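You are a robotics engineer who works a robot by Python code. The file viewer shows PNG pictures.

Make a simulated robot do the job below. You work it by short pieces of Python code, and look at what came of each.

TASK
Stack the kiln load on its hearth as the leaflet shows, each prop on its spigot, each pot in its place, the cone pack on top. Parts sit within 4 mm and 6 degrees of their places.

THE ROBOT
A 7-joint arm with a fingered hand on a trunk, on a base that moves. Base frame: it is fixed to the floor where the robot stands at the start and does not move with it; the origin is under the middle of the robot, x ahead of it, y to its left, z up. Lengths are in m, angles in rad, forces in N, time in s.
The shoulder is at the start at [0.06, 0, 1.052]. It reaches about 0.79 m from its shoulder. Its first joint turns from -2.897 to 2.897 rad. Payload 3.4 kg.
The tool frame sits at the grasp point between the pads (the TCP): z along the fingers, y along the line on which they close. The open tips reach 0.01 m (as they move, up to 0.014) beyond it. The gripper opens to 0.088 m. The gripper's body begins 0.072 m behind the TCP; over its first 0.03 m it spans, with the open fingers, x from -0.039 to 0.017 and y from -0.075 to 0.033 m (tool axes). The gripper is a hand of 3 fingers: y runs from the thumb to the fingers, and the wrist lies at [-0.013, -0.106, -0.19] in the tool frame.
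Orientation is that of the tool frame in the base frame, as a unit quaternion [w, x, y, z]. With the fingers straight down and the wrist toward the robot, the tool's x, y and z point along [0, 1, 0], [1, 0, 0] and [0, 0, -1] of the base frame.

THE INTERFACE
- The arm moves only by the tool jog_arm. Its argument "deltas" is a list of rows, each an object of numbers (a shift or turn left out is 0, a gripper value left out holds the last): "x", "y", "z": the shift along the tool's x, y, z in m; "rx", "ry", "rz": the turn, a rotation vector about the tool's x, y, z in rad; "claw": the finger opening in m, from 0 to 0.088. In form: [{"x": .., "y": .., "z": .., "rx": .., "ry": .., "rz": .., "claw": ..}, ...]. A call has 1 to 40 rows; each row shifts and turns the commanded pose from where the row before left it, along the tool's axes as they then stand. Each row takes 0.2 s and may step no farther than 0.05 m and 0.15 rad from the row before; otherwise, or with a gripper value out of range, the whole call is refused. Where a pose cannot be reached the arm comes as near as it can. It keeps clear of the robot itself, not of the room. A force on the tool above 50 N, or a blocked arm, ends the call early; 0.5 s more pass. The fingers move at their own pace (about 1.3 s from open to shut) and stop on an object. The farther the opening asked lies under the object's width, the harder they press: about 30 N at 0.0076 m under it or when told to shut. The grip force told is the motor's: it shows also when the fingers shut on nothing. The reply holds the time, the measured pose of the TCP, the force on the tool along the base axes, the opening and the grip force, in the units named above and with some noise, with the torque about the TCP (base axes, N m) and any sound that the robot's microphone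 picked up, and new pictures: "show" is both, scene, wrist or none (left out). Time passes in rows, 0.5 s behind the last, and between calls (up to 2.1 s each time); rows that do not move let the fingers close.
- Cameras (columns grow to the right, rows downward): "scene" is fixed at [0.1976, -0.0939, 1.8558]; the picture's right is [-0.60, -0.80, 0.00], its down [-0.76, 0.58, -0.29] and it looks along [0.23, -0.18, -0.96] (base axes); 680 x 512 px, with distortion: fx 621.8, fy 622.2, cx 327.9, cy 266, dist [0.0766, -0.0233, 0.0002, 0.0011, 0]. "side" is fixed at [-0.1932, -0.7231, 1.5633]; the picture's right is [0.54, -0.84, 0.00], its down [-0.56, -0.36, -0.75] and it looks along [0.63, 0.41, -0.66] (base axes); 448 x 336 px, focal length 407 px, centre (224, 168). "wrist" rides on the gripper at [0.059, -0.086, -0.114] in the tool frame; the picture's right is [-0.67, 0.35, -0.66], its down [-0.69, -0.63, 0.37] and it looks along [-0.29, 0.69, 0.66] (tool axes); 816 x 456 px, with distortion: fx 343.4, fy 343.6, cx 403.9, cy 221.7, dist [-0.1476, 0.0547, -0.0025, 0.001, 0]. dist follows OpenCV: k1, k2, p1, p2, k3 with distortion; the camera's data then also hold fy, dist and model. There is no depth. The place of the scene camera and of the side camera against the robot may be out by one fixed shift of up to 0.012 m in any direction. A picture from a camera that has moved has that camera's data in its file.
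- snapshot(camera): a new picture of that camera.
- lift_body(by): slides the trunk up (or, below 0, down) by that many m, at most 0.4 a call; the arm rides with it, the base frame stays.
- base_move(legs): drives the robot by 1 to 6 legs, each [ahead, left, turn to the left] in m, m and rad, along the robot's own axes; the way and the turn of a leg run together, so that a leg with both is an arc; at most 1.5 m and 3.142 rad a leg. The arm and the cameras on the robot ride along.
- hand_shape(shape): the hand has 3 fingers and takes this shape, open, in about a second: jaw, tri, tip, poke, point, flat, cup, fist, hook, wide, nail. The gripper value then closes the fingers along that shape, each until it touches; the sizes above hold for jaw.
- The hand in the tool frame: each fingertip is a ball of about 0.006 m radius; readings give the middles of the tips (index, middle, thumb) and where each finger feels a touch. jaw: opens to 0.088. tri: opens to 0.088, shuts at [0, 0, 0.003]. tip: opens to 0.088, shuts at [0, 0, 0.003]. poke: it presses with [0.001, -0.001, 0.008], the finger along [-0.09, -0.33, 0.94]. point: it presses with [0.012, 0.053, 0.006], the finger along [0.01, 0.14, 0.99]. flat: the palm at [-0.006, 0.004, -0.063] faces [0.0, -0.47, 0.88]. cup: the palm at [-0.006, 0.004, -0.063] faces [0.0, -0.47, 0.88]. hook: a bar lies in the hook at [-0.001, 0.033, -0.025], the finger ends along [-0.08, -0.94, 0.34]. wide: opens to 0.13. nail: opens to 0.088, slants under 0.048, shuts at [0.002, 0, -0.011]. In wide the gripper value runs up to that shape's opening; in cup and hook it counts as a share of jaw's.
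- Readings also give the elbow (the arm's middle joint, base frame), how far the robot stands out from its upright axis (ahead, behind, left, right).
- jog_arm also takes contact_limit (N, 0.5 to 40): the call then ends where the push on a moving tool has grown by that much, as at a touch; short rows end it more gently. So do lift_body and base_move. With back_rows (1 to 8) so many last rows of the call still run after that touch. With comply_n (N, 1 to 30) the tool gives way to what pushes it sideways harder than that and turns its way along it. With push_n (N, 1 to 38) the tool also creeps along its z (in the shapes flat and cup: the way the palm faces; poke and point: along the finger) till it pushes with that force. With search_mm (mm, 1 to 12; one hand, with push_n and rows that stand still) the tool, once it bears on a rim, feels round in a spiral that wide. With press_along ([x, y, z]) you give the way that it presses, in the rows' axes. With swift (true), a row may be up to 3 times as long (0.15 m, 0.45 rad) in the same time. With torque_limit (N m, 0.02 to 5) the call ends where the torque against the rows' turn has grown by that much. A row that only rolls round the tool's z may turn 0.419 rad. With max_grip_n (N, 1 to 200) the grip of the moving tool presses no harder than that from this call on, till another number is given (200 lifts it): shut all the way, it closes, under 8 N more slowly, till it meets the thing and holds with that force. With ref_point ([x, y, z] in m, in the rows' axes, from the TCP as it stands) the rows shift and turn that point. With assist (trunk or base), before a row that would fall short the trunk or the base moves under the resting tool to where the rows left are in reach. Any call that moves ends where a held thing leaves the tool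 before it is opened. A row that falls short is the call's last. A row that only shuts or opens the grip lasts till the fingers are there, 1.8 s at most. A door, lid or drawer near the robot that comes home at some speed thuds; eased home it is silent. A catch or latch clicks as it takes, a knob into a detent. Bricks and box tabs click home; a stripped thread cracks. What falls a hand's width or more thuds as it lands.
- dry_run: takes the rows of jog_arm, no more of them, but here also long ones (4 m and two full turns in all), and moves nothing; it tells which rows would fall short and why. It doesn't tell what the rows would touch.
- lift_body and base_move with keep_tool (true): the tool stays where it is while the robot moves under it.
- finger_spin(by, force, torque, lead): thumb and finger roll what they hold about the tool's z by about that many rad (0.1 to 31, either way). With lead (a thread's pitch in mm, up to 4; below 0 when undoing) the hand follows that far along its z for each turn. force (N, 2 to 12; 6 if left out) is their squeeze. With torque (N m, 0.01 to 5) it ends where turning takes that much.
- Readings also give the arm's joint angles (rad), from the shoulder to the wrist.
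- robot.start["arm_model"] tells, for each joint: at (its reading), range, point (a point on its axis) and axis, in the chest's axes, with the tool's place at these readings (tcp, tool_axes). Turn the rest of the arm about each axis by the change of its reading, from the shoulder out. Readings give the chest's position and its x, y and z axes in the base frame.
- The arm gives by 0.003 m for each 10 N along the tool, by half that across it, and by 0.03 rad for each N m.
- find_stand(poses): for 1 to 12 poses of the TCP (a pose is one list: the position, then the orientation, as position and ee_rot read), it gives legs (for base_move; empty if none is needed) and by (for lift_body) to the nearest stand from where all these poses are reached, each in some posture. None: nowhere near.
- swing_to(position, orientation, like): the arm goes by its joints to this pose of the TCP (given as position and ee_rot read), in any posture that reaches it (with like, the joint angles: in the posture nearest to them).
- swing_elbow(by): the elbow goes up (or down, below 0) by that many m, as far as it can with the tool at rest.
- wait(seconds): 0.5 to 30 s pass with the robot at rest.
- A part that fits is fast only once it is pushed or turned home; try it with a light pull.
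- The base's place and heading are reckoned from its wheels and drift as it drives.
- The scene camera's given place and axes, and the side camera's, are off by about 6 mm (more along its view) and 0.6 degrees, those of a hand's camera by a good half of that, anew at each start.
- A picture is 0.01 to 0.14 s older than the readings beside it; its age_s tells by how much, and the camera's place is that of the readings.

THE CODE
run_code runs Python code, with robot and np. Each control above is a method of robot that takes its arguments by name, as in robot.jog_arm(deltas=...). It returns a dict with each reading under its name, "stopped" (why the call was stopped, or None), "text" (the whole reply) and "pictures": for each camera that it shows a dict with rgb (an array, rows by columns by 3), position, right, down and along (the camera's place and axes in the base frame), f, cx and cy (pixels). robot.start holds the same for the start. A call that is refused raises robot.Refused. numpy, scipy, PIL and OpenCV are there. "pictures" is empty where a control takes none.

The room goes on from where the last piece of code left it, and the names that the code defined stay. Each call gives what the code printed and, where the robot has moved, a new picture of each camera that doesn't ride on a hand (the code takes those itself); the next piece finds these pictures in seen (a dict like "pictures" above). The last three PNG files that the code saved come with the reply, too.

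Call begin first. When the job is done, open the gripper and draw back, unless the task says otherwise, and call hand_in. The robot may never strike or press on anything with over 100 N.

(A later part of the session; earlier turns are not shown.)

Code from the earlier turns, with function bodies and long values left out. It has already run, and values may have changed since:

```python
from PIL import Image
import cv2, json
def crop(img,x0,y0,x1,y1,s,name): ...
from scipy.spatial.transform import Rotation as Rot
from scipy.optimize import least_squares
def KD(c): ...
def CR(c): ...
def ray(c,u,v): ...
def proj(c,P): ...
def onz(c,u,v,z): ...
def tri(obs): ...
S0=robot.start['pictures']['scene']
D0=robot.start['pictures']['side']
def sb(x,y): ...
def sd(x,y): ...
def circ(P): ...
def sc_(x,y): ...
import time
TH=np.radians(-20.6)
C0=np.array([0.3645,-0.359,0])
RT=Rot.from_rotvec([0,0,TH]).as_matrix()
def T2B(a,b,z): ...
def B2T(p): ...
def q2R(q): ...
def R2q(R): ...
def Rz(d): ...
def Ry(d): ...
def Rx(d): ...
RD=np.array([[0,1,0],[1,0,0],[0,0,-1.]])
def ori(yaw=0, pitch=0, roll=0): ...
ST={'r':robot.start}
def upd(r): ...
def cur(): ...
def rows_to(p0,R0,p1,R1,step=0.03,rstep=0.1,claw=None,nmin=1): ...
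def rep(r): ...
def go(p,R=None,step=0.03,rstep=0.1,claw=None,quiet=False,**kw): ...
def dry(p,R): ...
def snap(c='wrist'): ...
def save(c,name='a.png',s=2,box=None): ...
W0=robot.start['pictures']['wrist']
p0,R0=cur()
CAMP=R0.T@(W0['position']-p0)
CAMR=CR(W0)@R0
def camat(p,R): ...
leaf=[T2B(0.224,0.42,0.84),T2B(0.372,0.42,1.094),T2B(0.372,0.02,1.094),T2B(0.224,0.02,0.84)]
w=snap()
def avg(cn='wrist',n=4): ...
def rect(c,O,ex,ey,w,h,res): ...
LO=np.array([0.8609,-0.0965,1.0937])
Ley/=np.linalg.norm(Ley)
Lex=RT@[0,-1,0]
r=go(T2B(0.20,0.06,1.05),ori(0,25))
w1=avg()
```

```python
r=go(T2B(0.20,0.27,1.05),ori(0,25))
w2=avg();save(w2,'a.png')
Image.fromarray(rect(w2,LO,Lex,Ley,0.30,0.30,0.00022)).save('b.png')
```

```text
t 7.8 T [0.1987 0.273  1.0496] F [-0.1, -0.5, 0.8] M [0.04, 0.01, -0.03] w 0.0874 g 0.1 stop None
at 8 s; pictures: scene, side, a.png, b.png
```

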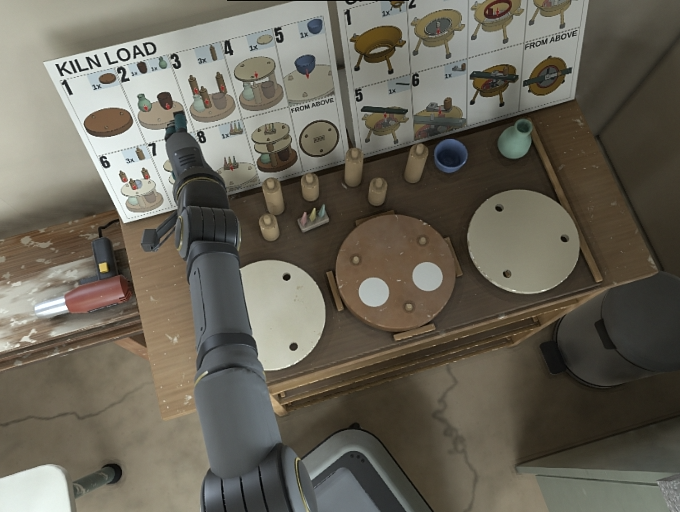

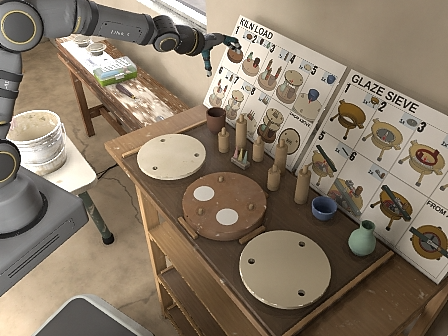

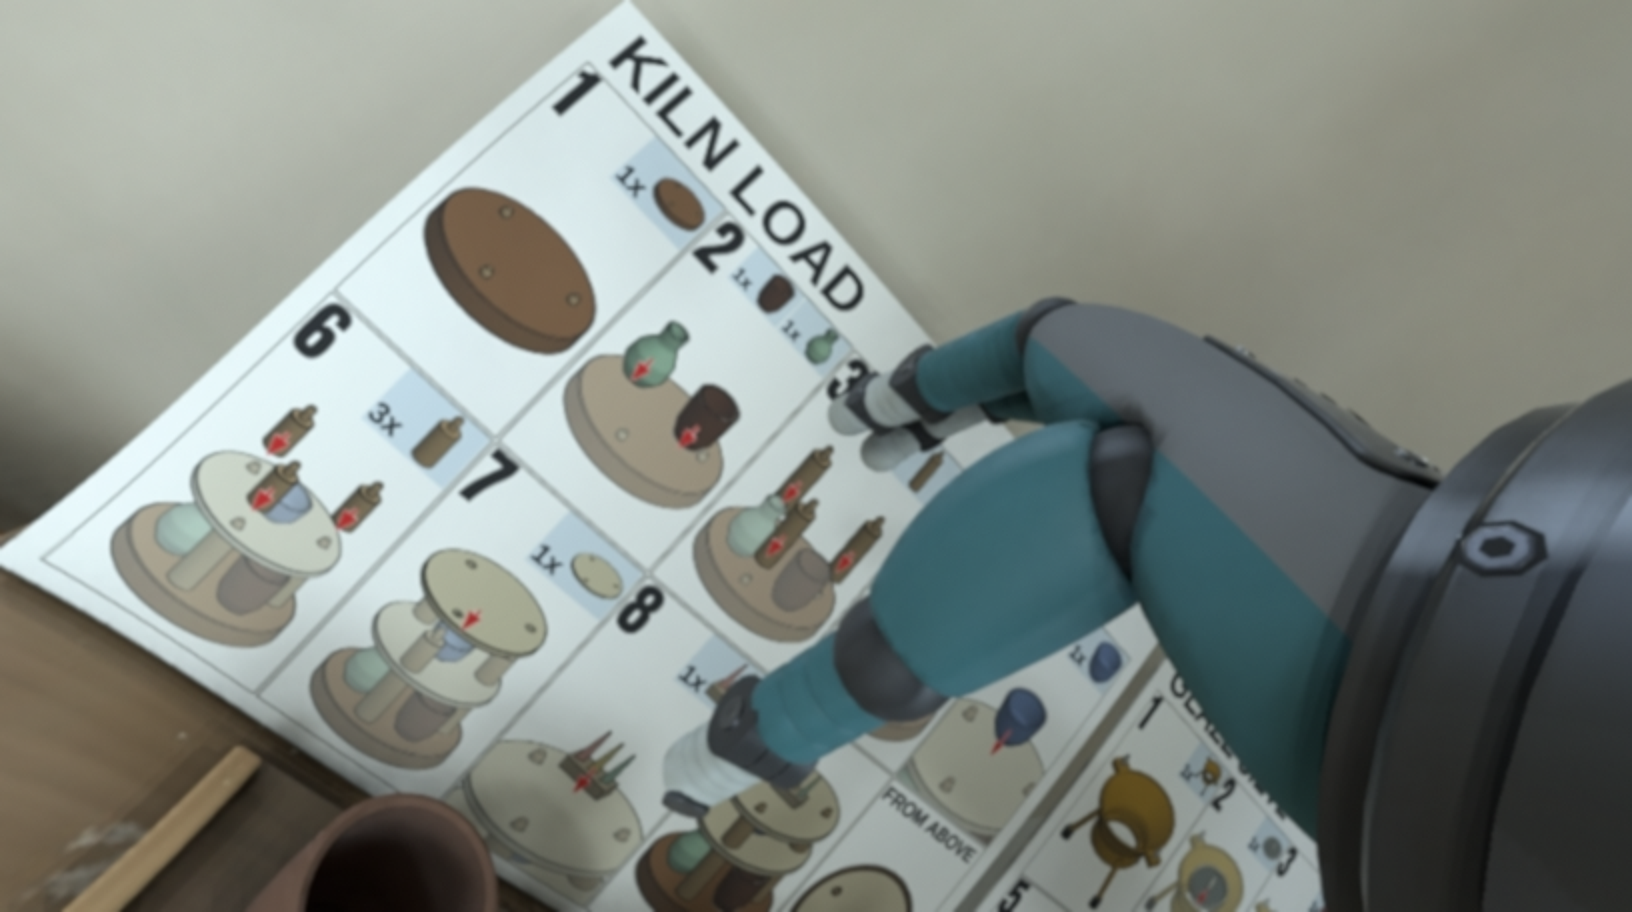

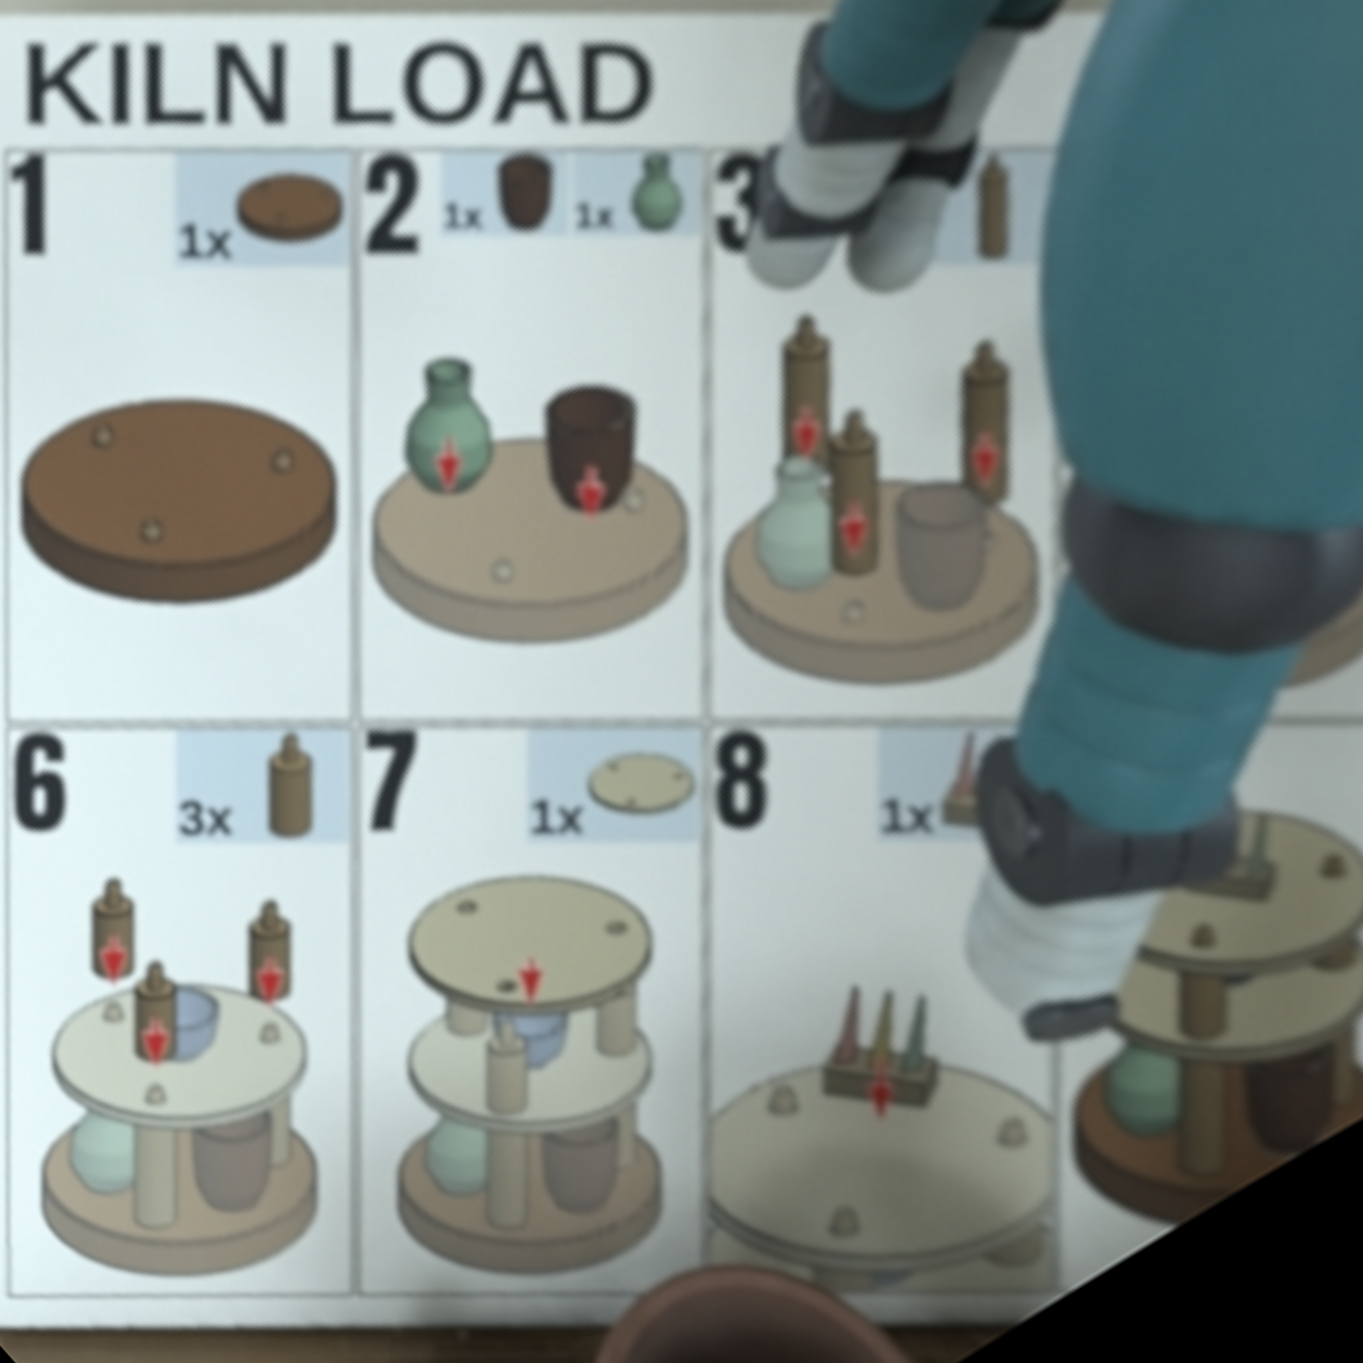

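```python
AM=robot.start['arm_model']
AP=np.array(AM['point']);AA=np.array(AM['axis']);AA/=np.linalg.norm(AA,axis=1)[:,None];AQ=np.array(AM['at']);ARG=np.array(AM['range'])
ATP=np.array(AM['tcp']);ATR=np.array(AM['tool_axes']).T
def fk(q):
    R=np.eye(3);t=np.zeros(3);pts=[]
    for i in range(7):
        pts.append(R@AP[i]+t)
        Ri=Rot.from_rotvec(AA[i]*(q[i]-AQ[i])).as_matrix()
        t=t+R@(AP[i]-Ri@AP[i]);R=R@Ri
    return R@ATP+t,R@ATR,np.array(pts)
r=ST['r'];p,R,pts=fk(r['joint angles']);print(p+r['chest position'],r['position'],pts+r['chest position'])
def chest(a,b,hd,z=1.0512): return T2B(a,b,z),RT@Rz(hd)
def ik(p,R,ch,q0=None,n=12,seed=0):
    cp,cR=ch;pl=cR.T@(p-cp);Rl=cR.T@R
    rng=np.random.default_rng(seed);out=[]
    mid=ARG.mean(1);hw=(ARG[:,1]-ARG[:,0])/2
    def f(q):
        a,b,_=fk(q);return np.r_[(a-pl)*10,Rot.from_matrix(b.T@Rl).as_rotvec()*2,0.02*((q-mid)/hw)**3]
    for k in range(n):
        s=np.clip(q0,ARG[:,0]+1e-3,ARG[:,1]-1e-3) if (q0 is not None and k==0) else rng.uniform(ARG[:,0],ARG[:,1])*0.8+mid*0.2
        o=least_squares(f,s,bounds=(ARG[:,0],ARG[:,1]),max_nfev=40)
        if np.linalg.norm(o.fun[:6])<0.01:
            m=np.min(np.minimum(o.x-ARG[:,0],ARG[:,1]-o.x));out.append((m,o.x,B2T(cR@fk(o.x)[2][3]+cp)))
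    out.sort(key=lambda x:-x[0]);return out
print('robot in T',B2T([0,0,0]))
for nm,px,z in [('pedal',(545,345),0.03),('binbottom',(560,370),0),('cab',(517,468),0.0),('cab2',(530,478),0.8),('stool',(110,470),0),('stooltop',(70,480),0.5),('basecorner',(355,428),0.3)]:
    print(nm,B2T(onz(S0,*px,z)))
t0=time.time()
for ch in [(-0.468,0.207,20.6),(-0.468,0,0),(-0.65,0,0)]:
  for nm,p,R in [('Lpick',T2B(-0.075,0.235,0.87),ori(-15,90,180)),('place1',T2B(-0.057,0.04,0.975),ori(-35,90,180)),('Rpick',T2B(-0.075,-0.218,0.87),ori(0,90,180)),('place2',T2B(-0.05,-0.05,1.045),ori(45,90,180))]:
    o=ik(p,R,chest(*ch),n=8);print(ch,nm,[(round(m,2),q.round(2),e.round(2)) for m,q,e in o[:2]])
print(time.time()-t0)
```

```text
[ 0.6476 -0.1751  1.0486] [0.6465, -0.1734, 1.0496] [[ 0.0608  0.0001  0.8978]
 [ 0.0609 -0.      1.0513]
 [ 0.0943 -0.0016  1.1219]
 [ 0.2014 -0.017   1.2725]
 [ 0.3    -0.0523  1.2626]
 [ 0.478  -0.1259  1.176 ]
 [ 0.536  -0.1473  1.1431]]
robot in T [-0.4675  0.2078  0.    ]
pedal [-0.1264 -0.5089  0.03  ]
binbottom [-0.2047 -0.5335  0.    ]
cab [-0.4233 -0.3113  0.    ]
cab2 [-0.3677 -0.1094  0.8   ]
stool [-0.1051  0.7829  0.    ]
stooltop [-0.1391  0.7027  0.5   ]
basecorner [-0.2039  0.1079  0.3   ]
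(-0.468, 0.207, 20.6) Lpick []
(-0.468, 0.207, 20.6) place1 []
(-0.468, 0.207, 20.6) Rpick [(np.float64(1.05), array([ 1.54,  0.9 , -0.09,  1.51,  1.37,  0.95,  0.91]), array([-0.33,  0.02,  1.19])), (np.float64(0.8), array([ 1.67,  0.9 ,  0.08,  1.51, -1.9 , -0.86, -2.2 ]), array([-0.35,  0.01,  1.19]))]
(-0.468, 0.207, 20.6) place2 [(np.float64(0.46), array([ 1.34,  0.55, -0.12,  1.48, -2.22, -1.54, -2.13]), array([-0.32,  0.09,  1.26])), (np.float64(0.46), array([ 1.34,  0.55, -0.12,  1.48, -2.22, -1.54, -2.13]), array([-0.32,  0.09,  1.26]))]
(-0.468, 0, 0) Lpick [(np.float64(0.45), array([-0.58,  0.7 ,  0.54,  2.12, -1.67,  1.18, -0.53]), array([-0.26,  0.12,  1.23])), (np.float64(0.45), array([-0.88,  0.62,  0.22,  2.12, -1.54,  1.01, -0.52]), array([-0.3 ,  0.14,  1.24]))]
(-0.468, 0, 0) place1 [(np.float64(0.1), array([ 0.44,  0.1 ,  1.12,  2.46, -1.4 ,  0.98, -0.8 ]), array([-0.36,  0.01,  1.31])), (np.float64(0.1), array([ 0.25,  0.07,  0.92,  2.46, -1.38,  0.95, -0.8 ]), array([-0.36,  0.02,  1.31]))]
(-0.468, 0, 0) Rpick [(np.float64(0.11), array([ 2.24,  1.22,  1.19,  2.46, -2.37,  0.19, -2.32]), array([-0.54, -0.22,  1.13])), (np.float64(0.11), array([ 1.01,  0.45,  0.05,  2.46, -1.14, -0.79, -2.89]), array([-0.33, -0.12,  1.27]))]
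(-0.468, 0, 0) place2 [(np.float64(0.24), array([ 0.89, -0.1 ,  0.2 ,  2.32, -2.05, -1.14, -2.09]), array([-0.4 , -0.  ,  1.31])), (np.float64(0.24), array([ 0.76, -0.09,  0.07,  2.32, -2.06, -1.13, -2.08]), array([-0.4 , -0.01,  1.31]))]
(-0.65, 0, 0) Lpick [(np.float64(0.99), array([-0.39,  0.94,  0.45,  1.57, -1.76,  0.97, -0.95]), array([-0.38,  0.1 ,  1.18])), (np.float64(0.99), array([-0.55,  0.89,  0.22,  1.57, -1.63,  0.85, -0.93]), array([-0.4 ,  0.12,  1.19]))]
(-0.65, 0, 0) place1 [(np.float64(0.8), array([ 0.17,  0.64,  0.7 ,  1.77, -1.62,  1.05, -1.12]), array([-0.41, -0.01,  1.24])), (np.float64(0.8), array([-0.02,  0.57,  0.45,  1.77, -1.51,  0.94, -1.12]), array([-0.42,  0.02,  1.25]))]
(-0.65, 0, 0) Rpick [(np.float64(0.67), array([0.75, 0.73, 0.22, 1.89, 2.16, 0.44, 0.44]), array([-0.44, -0.13,  1.22])), (np.float64(0.67), array([-0.03,  0.87, -0.69,  1.89, -0.92, -0.85, -2.23]), array([-0.37, -0.02,  1.2 ]))]
(-0.65, 0, 0) place2 [(np.float64(0.94), array([0.61, 0.46, 0.25, 1.62, 0.98, 0.93, 1.38]), array([-0.47, -0.08,  1.27])), (np.float64(0.88), array([ 0.06,  0.49, -0.45,  1.62, -1.87, -1.12, -1.86]), array([-0.44, -0.02,  1.27]))]
24.54658603668213
at 8 s; pictures: none, as the robot has not moved
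```

```python
sA=avg('scene',6);dA=avg('side',6)
im=np.clip(sA['rgb'].astype(float)*1.6,0,255).astype(np.uint8)
crop(im,220,250,680,512,3,'a.png')
im=S0['rgb']
crop(np.clip(D0['rgb'].astype(float)*1.3,0,255).astype(np.uint8),0,100,260,336,4,'b.png')
print(B2T(S0['position']),B2T(D0['position']), proj(S0,[[0.1976,-0.0939,0]]))
```

```text
[-0.2495  0.1894  1.8558] [-0.3939 -0.537   1.5633] [[327.9642 457.3115]]
at 8 s; pictures: a.png, b.png
```

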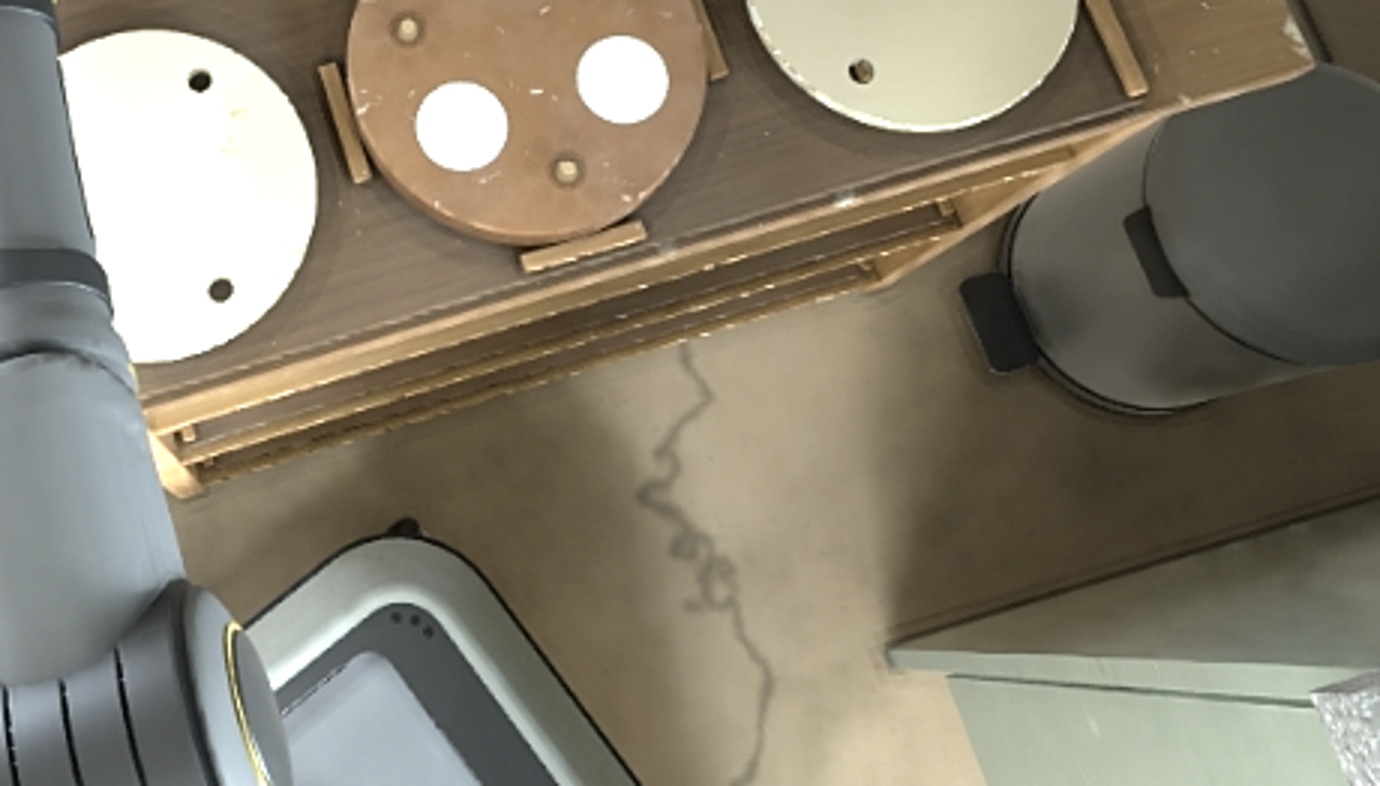

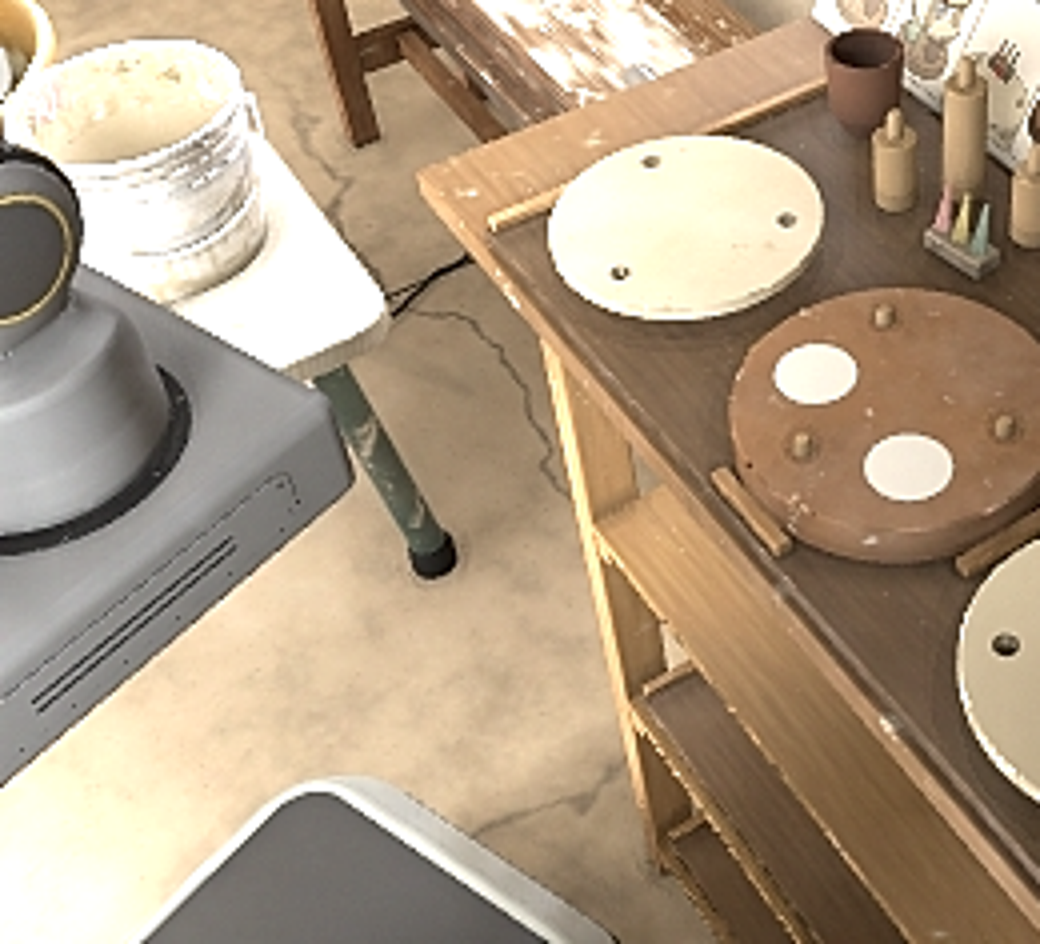

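```python
for z in [0.6,0.7,0.8,0.9]: print(z,proj(S0,[T2B(-0.423,-0.311,z)]))
r=go(T2B(0.0,0.15,1.2),ori(0,0))
print(dry(np.array([0.22,-0.33,1.28]),ori(-70,0)))
r=go(np.array([0.22,-0.33,1.28]),ori(-70,0))
print(dry(np.array([0.05,-0.33,1.28]),ori(-130,0)))
print(r['joint angles'])
w=snap();save(w,'a.png',1)
```

```text
0.6 [[609.773  473.8784]]
0.7 [[635.0341 475.5559]]
0.8 [[665.3126 477.591 ]]
0.9 [[702.2696 480.1028]]
t 11.0 T [0.0005 0.1513 1.2003] F [-0.8, -0.2, -0.6] M [-0.01, 0.01, 0.03] w 0.0878 g 0.1 stop None
every row is in reach
fingertips at the last pose, as now bent (base frame): [[0.225, -0.38, 1.279], [0.211, -0.381, 1.278], [0.221, -0.281, 1.28]]
t 14.2 T [-0.1452 -0.0241  1.28  ] F [-0.5, -0.6, 0.2] M [0.02, 0.01, 0.01] w 0.0878 g 0.1 stop None
every row is in reach
fingertips at the last pose, as now bent (base frame): [[0.01, -0.358, 1.28], [0.002, -0.347, 1.279], [0.094, -0.306, 1.281]]
[0.206, -0.173, -0.627, 1.288, -0.515, 1.482, 0.637]
at 14 s; pictures: scene, side, a.png
```

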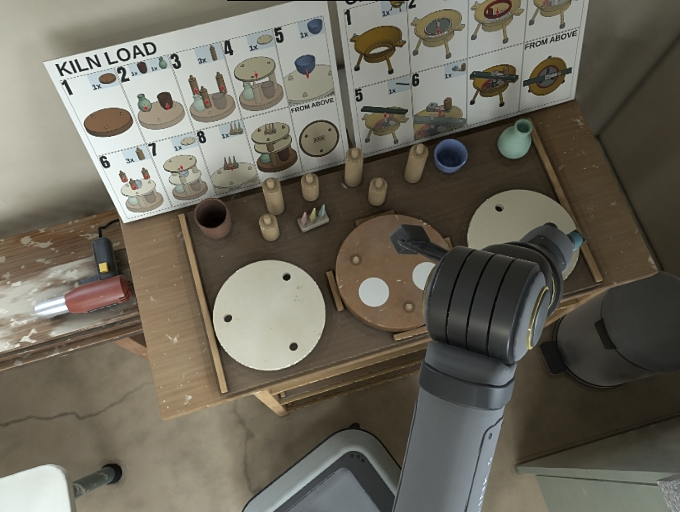

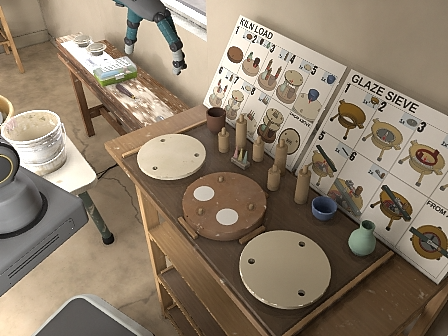

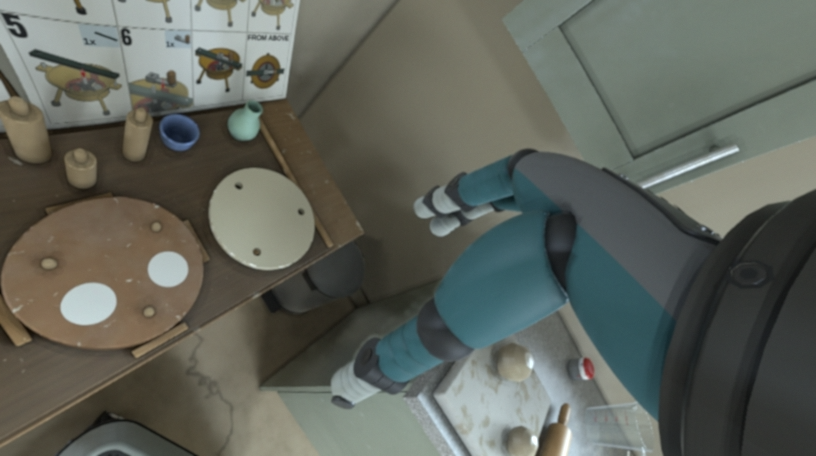

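```python
print(dry(T2B(-0.36,-0.08,1.28),ori(-150,0)))
r=go(T2B(-0.36,-0.08,1.28),ori(-150,0));print(r['joint angles'])
w=snap();save(w,'a.png',1)
print(dry(T2B(-0.50,-0.10,1.28),ori(-200,0)))
r=go(T2B(-0.50,-0.10,1.28),ori(-200,0));print(r['joint angles'])
wb=snap();save(wb,'b.png',2)
```

```text
every row is in reach
fingertips at the last pose, as now bent (base frame): [[-0.048, -0.32, 1.28], [-0.051, -0.306, 1.279], [0.049, -0.299, 1.281]]
t 17.6 T [-0.3593 -0.0799  1.2811] F [0.6, 0.3, 0.4] M [0.01, 0.01, 0.02] w 0.0878 g 0.1 stop None
[0.578, -0.119, -0.723, 1.237, -0.792, 1.953, 1.36]
would fall short: row 6 (row 6: joint 6 at its end (1 is at the shoulder); short by 0.004 m and 0.035 rad; the last pose is in reach with the trunk moved by 0.05 m; with assist the robot looks for a place from which the rows are in reach)
fingertips at the last pose, as now bent (base frame): [[-0.179, -0.249, 1.279], [-0.171, -0.237, 1.278], [-0.101, -0.309, 1.28]]
t 20.1 T [-0.4964 -0.0997  1.2801] F [0.2, 0.2, -0.5] M [0.0, 0.03, -0.01] w 0.0878 g 0.0 stop None
[1.056, 0.6, -1.724, 0.901, 0.028, 2.016, 1.129]
at 20 s; pictures: scene, side, a.png, b.png
```

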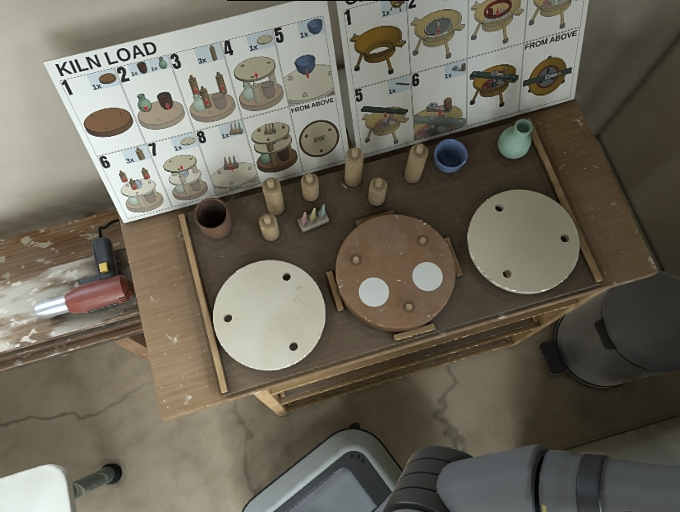

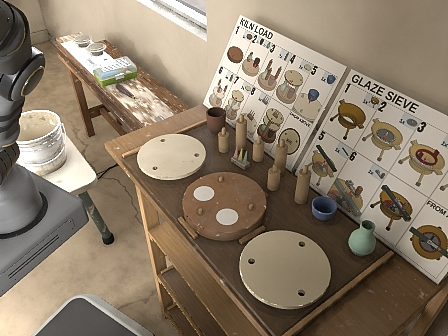

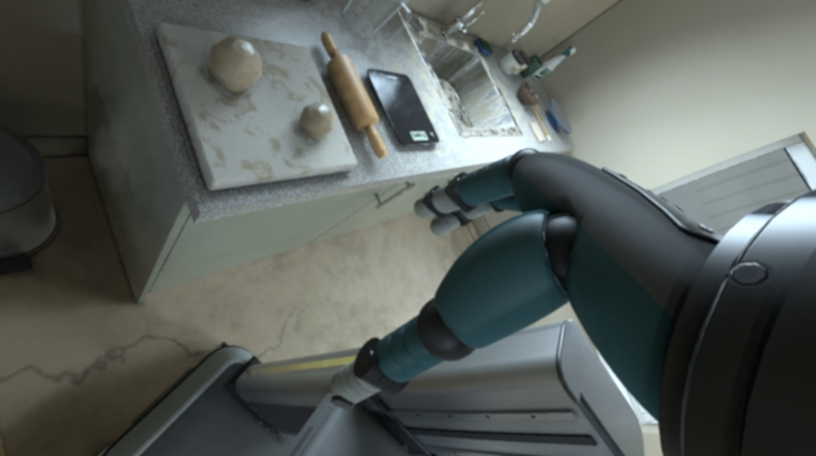

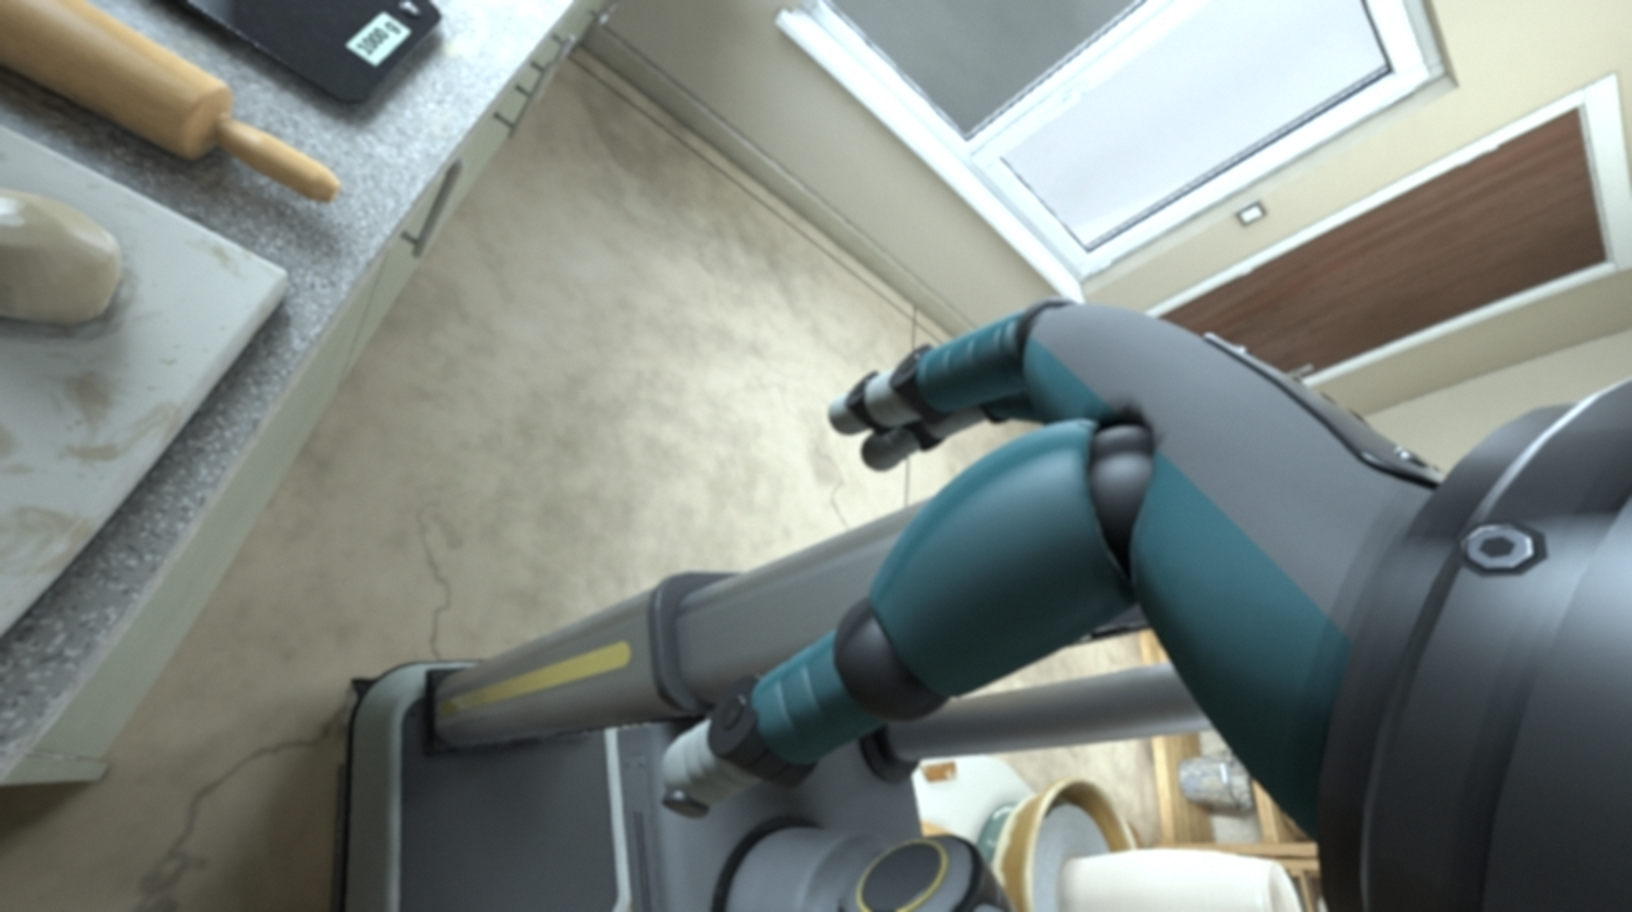

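```python
r=go(T2B(-0.36,-0.08,1.28),ori(-150,0))
r=go(np.array([0.22,-0.33,1.28]),ori(-70,0))
r=go(T2B(-0.05,0.3,1.15),ori(20,0));print(r['joint angles'],r['elbow'],r['trunk travel left (down, up)'])
tgt=T2B(-0.48,0.04,0);print(tgt)
```

```text
t 22.4 T [-0.3597 -0.0814  1.2794] F [-0.9, -0.1, 0.2] M [-0.01, -0.01, 0.01] w 0.0878 g 0.1 stop None
t 26.0 T [-0.1448 -0.0221  1.2818] F [0.3, 0.3, 0.2] M [-0.02, 0.0, 0.0] w 0.0878 g 0.0 stop None
t 30.5 T [-0.0497  0.2982  1.1498] F [-0.3, -0.2, 1.6] M [-0.01, 0.03, 0.01] w 0.0878 g 0.0 stop None
[-1.607, 0.576, -2.304, 1.892, 0.878, 1.178, -0.81] [0.083, 0.1245, 1.2824] [-0.525, 0.065]
[-0.0707 -0.1527  0.    ]
at 31 s; pictures: scene, side
```

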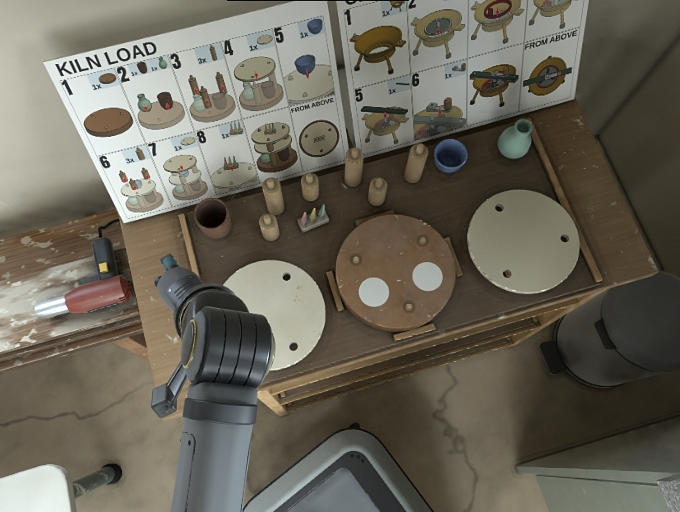

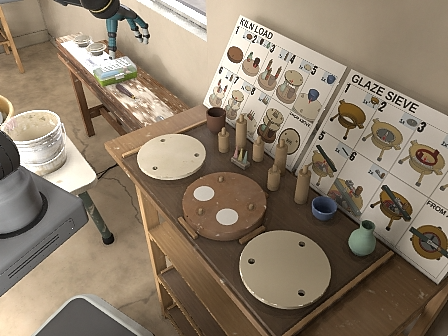

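```python
r=upd(robot.base_move(legs=[[0,0,float(TH)]]));print(r['text'])
x,y,h=r['robot x, y, heading']
d=Rot.from_rotvec([0,0,h]).as_matrix().T@(tgt-np.array([x,y,0]));print(d)
r=upd(robot.base_move(legs=[[float(d[0]),float(d[1]),0]]));print(r['text'])
print({k:v for k,v in r['pictures']['scene'].items() if k!='rgb'})
```

```text
t: 31.9
position: [0.3714, -0.2105, 1.15]
ee_rot: [0.002, 0.828, 0.561, 0.003]
wrist_force: [0.0, -0.1, -0.5]
wrist_torque: [-0.01, 0.0, -0.03]
gripper_width: 0.0878
grasp_force: 0.0
shape: jaw
fingertips: [[0.0048, 0.0484, 0.0023], [-0.0088, 0.0497, 0.0022], [0.0002, -0.0505, 0.0018]]
joint angles: [-1.607, 0.576, -2.302, 1.892, 0.878, 1.178, -0.81]
elbow: [0.1212, 0.0853, 1.2822]
trunk travel left (down, up): [-0.525, 0.065]
robot x, y, heading: [0.0004, 0.0023, -0.368]
stands out: [0.486, 0.279, 0.281, 0.281]
chest position: [0.0006, 0.0007, 1.0516]
chest axes: [[0.9327, -0.3607, 0.0004], [0.3607, 0.9327, -0.0006], [-0.0001, 0.0007, 1.0]]
[-0.0106 -0.1702  0.    ]
t: 33.5
position: [0.3003, -0.3667, 1.1499]
ee_rot: [0.002, 0.828, 0.561, 0.002]
wrist_force: [0.3, 0.3, 0.0]
wrist_torque: [0.0, 0.01, 0.01]
gripper_width: 0.0878
grasp_force: 0.1
shape: jaw
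fingertips: [[0.0048, 0.0484, 0.0023], [-0.0088, 0.0497, 0.0022], [0.0002, -0.0505, 0.0018]]
joint angles: [-1.607, 0.576, -2.302, 1.892, 0.878, 1.178, -0.808]
elbow: [0.0475, -0.0725, 1.2816]
trunk travel left (down, up): [-0.525, 0.065]
robot x, y, heading: [-0.0717, -0.1559, -0.368]
stands out: [0.486, 0.277, 0.277, 0.27]
chest position: [-0.0717, -0.1551, 1.0527]
chest axes: [[0.9327, -0.3607, 0.0005], [0.3607, 0.9327, -0.0014], [0.0001, 0.0015, 1.0]]
{'position': array([ 0.1976, -0.0939,  1.8558]), 'right': array([-0.6027, -0.7979,  0.    ]), 'down': array([-0.7632,  0.5765, -0.292 ]), 'along': array([ 0.233 , -0.176 , -0.9564]), 'f': 621.8, 'cx': 327.9, 'cy': 266.0, 'fy': 622.2, 'dist': array([ 0.0766, -0.0233,  0.0002,  0.0011,  0.    ]), 'model': 'radial', 'age_s': 0.099}
at 34 s; pictures: scene, side
```

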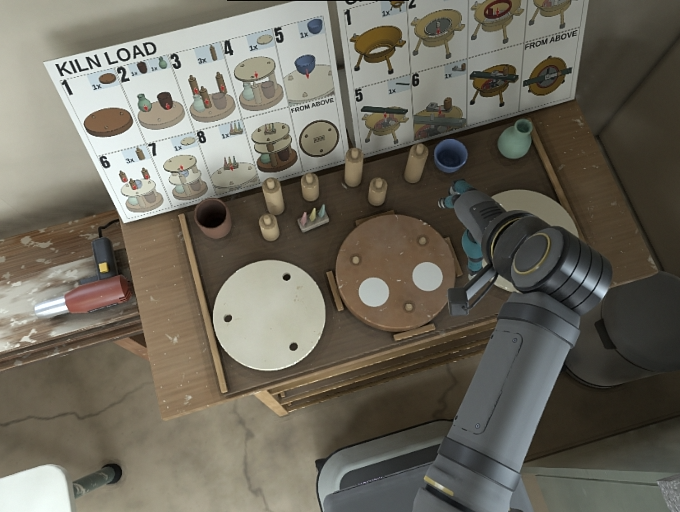

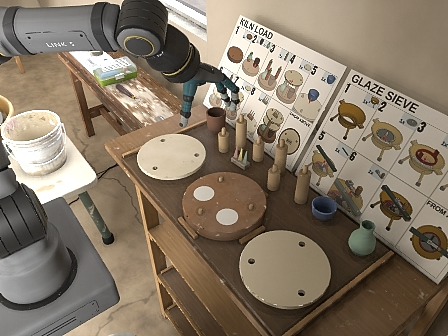

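```python
def swing(p,R,like=None):
    kw={} if like is None else {'like':[float(x) for x in like]}
    r=upd(robot.swing_to(position=[float(x) for x in p],orientation=R2q(R),**kw));rep(r);print(r['joint angles']);return r
r=swing(T2B(-0.02,0.0,1.15),ori(0,0),[0,-0.16,0,1.9,0,0.7,0.25])
def goT(a,b,z,R=None,fine=0,**kw):
    r=go(T2B(a,b,z),R,**kw)
    for i in range(fine):
        r=go(T2B(a,b,z),R,**kw)
    return r
VIEWS=[]
def view(tag=''):
    robot.wait(seconds=0.5)
    c=avg('wrist',3);r=upd(robot.wait(seconds=0.5));c['tcp']=np.array(r['position']);c['R']=q2R(r['ee_rot']);c['tag']=tag;c['q']=r['joint angles'];c['w']=r['gripper_width'];c['tips']=r['fingertips']
    VIEWS.append(c);return c
def sheet(cs,name='a.png',nc=2):
    ims=[c['rgb'] if isinstance(c,dict) else c for c in cs]
    while len(ims)%nc: ims.append(np.zeros_like(ims[0]))
    Image.fromarray(np.vstack([np.hstack(ims[i:i+nc]) for i in range(0,len(ims),nc)])).save(name)
cs=[]
for a,b,z,yaw,pit in [(-0.02,-0.05,1.02,0,0),(-0.04,-0.10,1.02,-40,0),(0.03,-0.02,1.0,40,-10),(0.0,-0.1,1.05,0,-20)]:
    print(dry(T2B(a,b,z),ori(yaw,pit))[:60])
    goT(a,b,z,ori(yaw,pit));cs.append(view())
sheet(cs)
```

```text
t 36.9 T [-0.0199 -0.0008  1.1494] F [-0.7, 0.7, -0.1] M [0.04, 0.0, 0.0] w 0.0878 g 0.1 stop None
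[-0.099, -0.185, -0.222, 1.778, 0.063, 0.904, -0.166]
every row is in reach
fingertips at the last pose, as now be
t 39.3 T [-0.0218 -0.0472  1.0198] F [-0.6, -0.1, -0.1] M [0.01, -0.03, 0.01] w 0.0878 g 0.0 stop None
every row is in reach
fingertips at the last pose, as now be
t 42.3 T [-0.039  -0.1014  1.019 ] F [0.0, -0.3, -0.4] M [-0.02, -0.05, -0.01] w 0.0878 g 0.0 stop None
every row is in reach
fingertips at the last pose, as now be
t 46.7 T [ 0.0317 -0.0203  1.0004] F [0.3, 0.4, 0.0] M [-0.01, -0.01, 0.0] w 0.0878 g 0.1 stop None
every row is in reach
fingertips at the last pose, as now be
t 49.9 T [ 0.0001 -0.1008  1.0506] F [-0.4, 0.1, 0.8] M [-0.02, -0.02, -0.02] w 0.0878 g 0.1 stop None
at 51 s; pictures: scene, side, a.png
```

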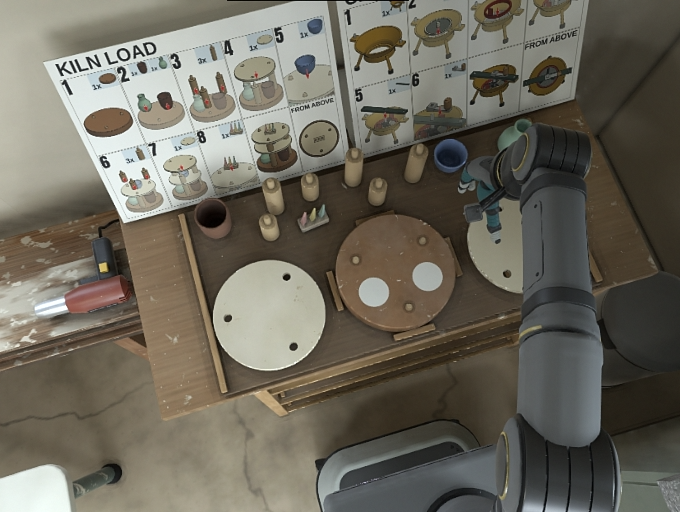

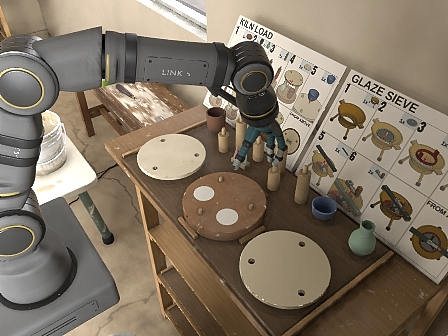

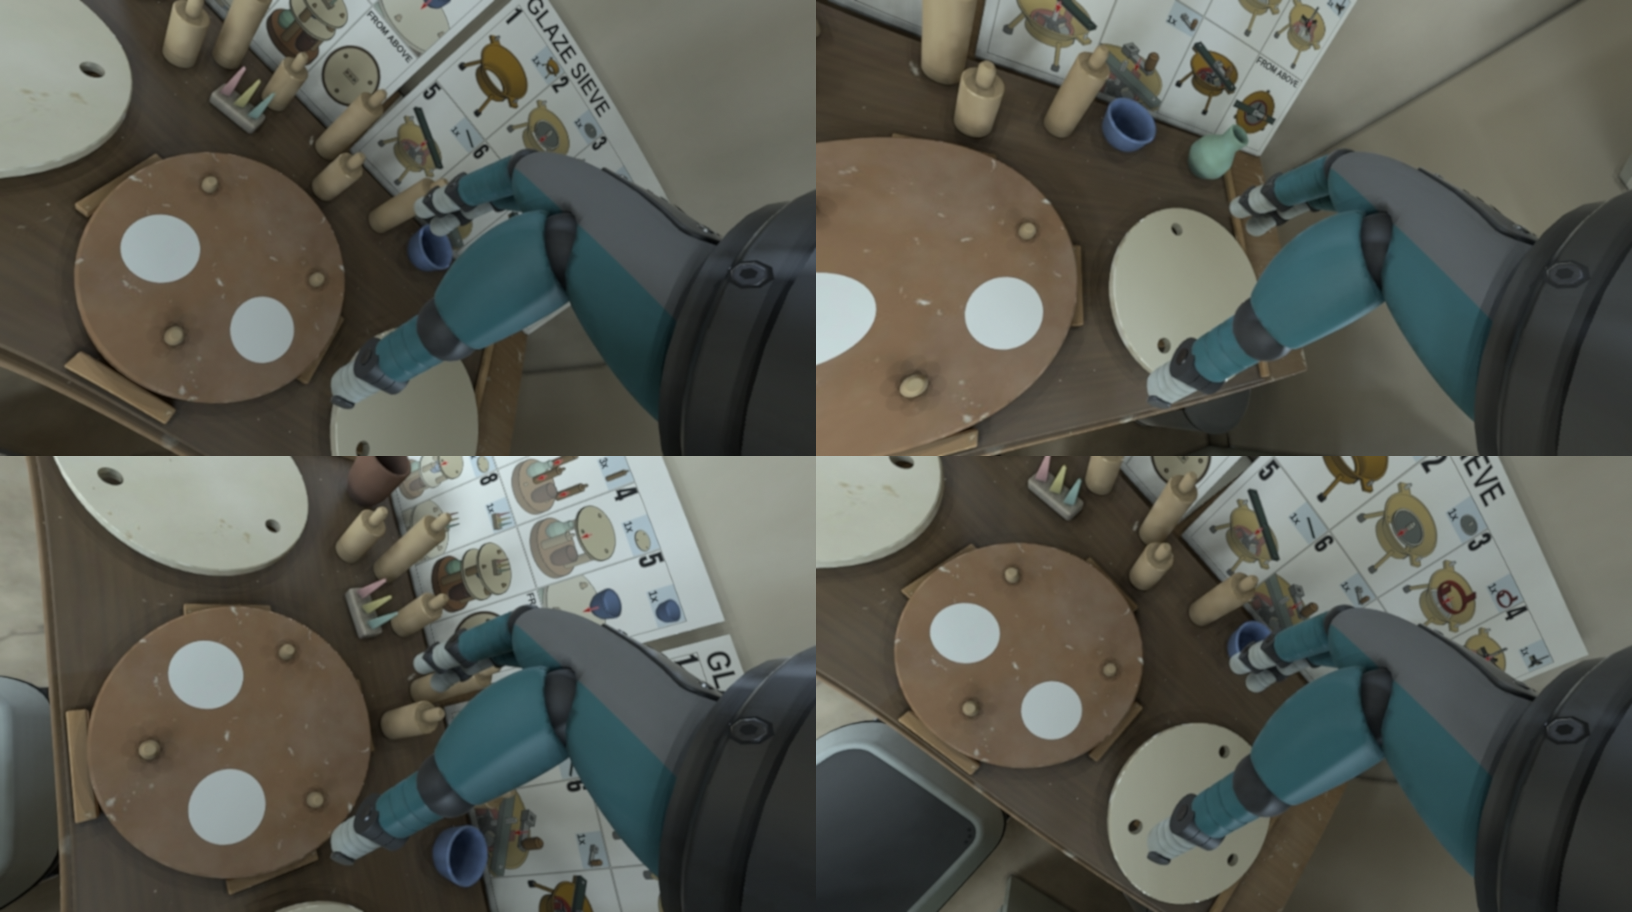

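```python
cs=[]
for a,b,z,yaw,pit,roll in [(-0.03,0.0,0.97,0,-20,0),(0.0,0.06,1.0,60,-20,0),(-0.06,0.04,0.99,-45,-20,0),(-0.06,-0.03,0.96,-10,15,0),(0.10,0.16,1.02,20,-10,0),(0.10,0.02,1.02,-20,-10,0),(0.10,-0.16,1.02,-20,0,0),(0.08,-0.27,1.02,0,5,0)]:
    t=dry(T2B(a,b,z),ori(yaw,pit,roll))
    if not t.startswith('every'): print('skip',t);continue
    goT(a,b,z,ori(yaw,pit,roll));cs.append(view())
sheet(cs[:4]);sheet(cs[4:],'b.png')
```

```text
t 52.5 T [-0.0311  0.0002  0.9702] F [-0.4, -0.1, -0.2] M [-0.01, 0.02, 0.05] w 0.0878 g 0.0 stop None
t 56.2 T [0.0018 0.0598 1.0005] F [-0.3, -0.6, 0.0] M [0.0, 0.0, -0.02] w 0.0878 g 0.3 stop None
t 61.6 T [-0.0605  0.0389  0.9898] F [-1.0, -0.3, -1.0] M [-0.03, 0.02, 0.0] w 0.0878 g 0.0 stop None
skip would fall short: row 6 (row 6: joint 4 at its end (1 is at the shoulder); short by 0.007 m and 0.087 rad; the last pose is in reach with the trunk moved by -0.05 m; with assist the robot looks for a place from which the rows are in reach)
fingertips at the last pose, as now bent (base frame): [[0.341, -0.385, 0.971], [0.335, -0.398, 0.97], [0.255, -0.341, 0.946]]
t 65.5 T [0.0989 0.1604 1.0196] F [0.5, 0.2, -0.6] M [0.01, 0.0, -0.01] w 0.0878 g 0.1 stop None
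t 68.6 T [0.0995 0.0203 1.0218] F [0.0, 0.0, -0.5] M [-0.02, -0.04, -0.01] w 0.0878 g 0.1 stop None
t 71.6 T [ 0.1015 -0.1584  1.02  ] F [0.3, -0.3, -0.2] M [0.0, -0.02, 0.0] w 0.0878 g 0.0 stop None
t 74.1 T [ 0.081  -0.2705  1.0202] F [-0.1, 0.1, 0.2] M [0.02, -0.01, -0.03] w 0.0878 g 0.0 stop None
at 75 s; pictures: scene, side, a.png, b.png
```

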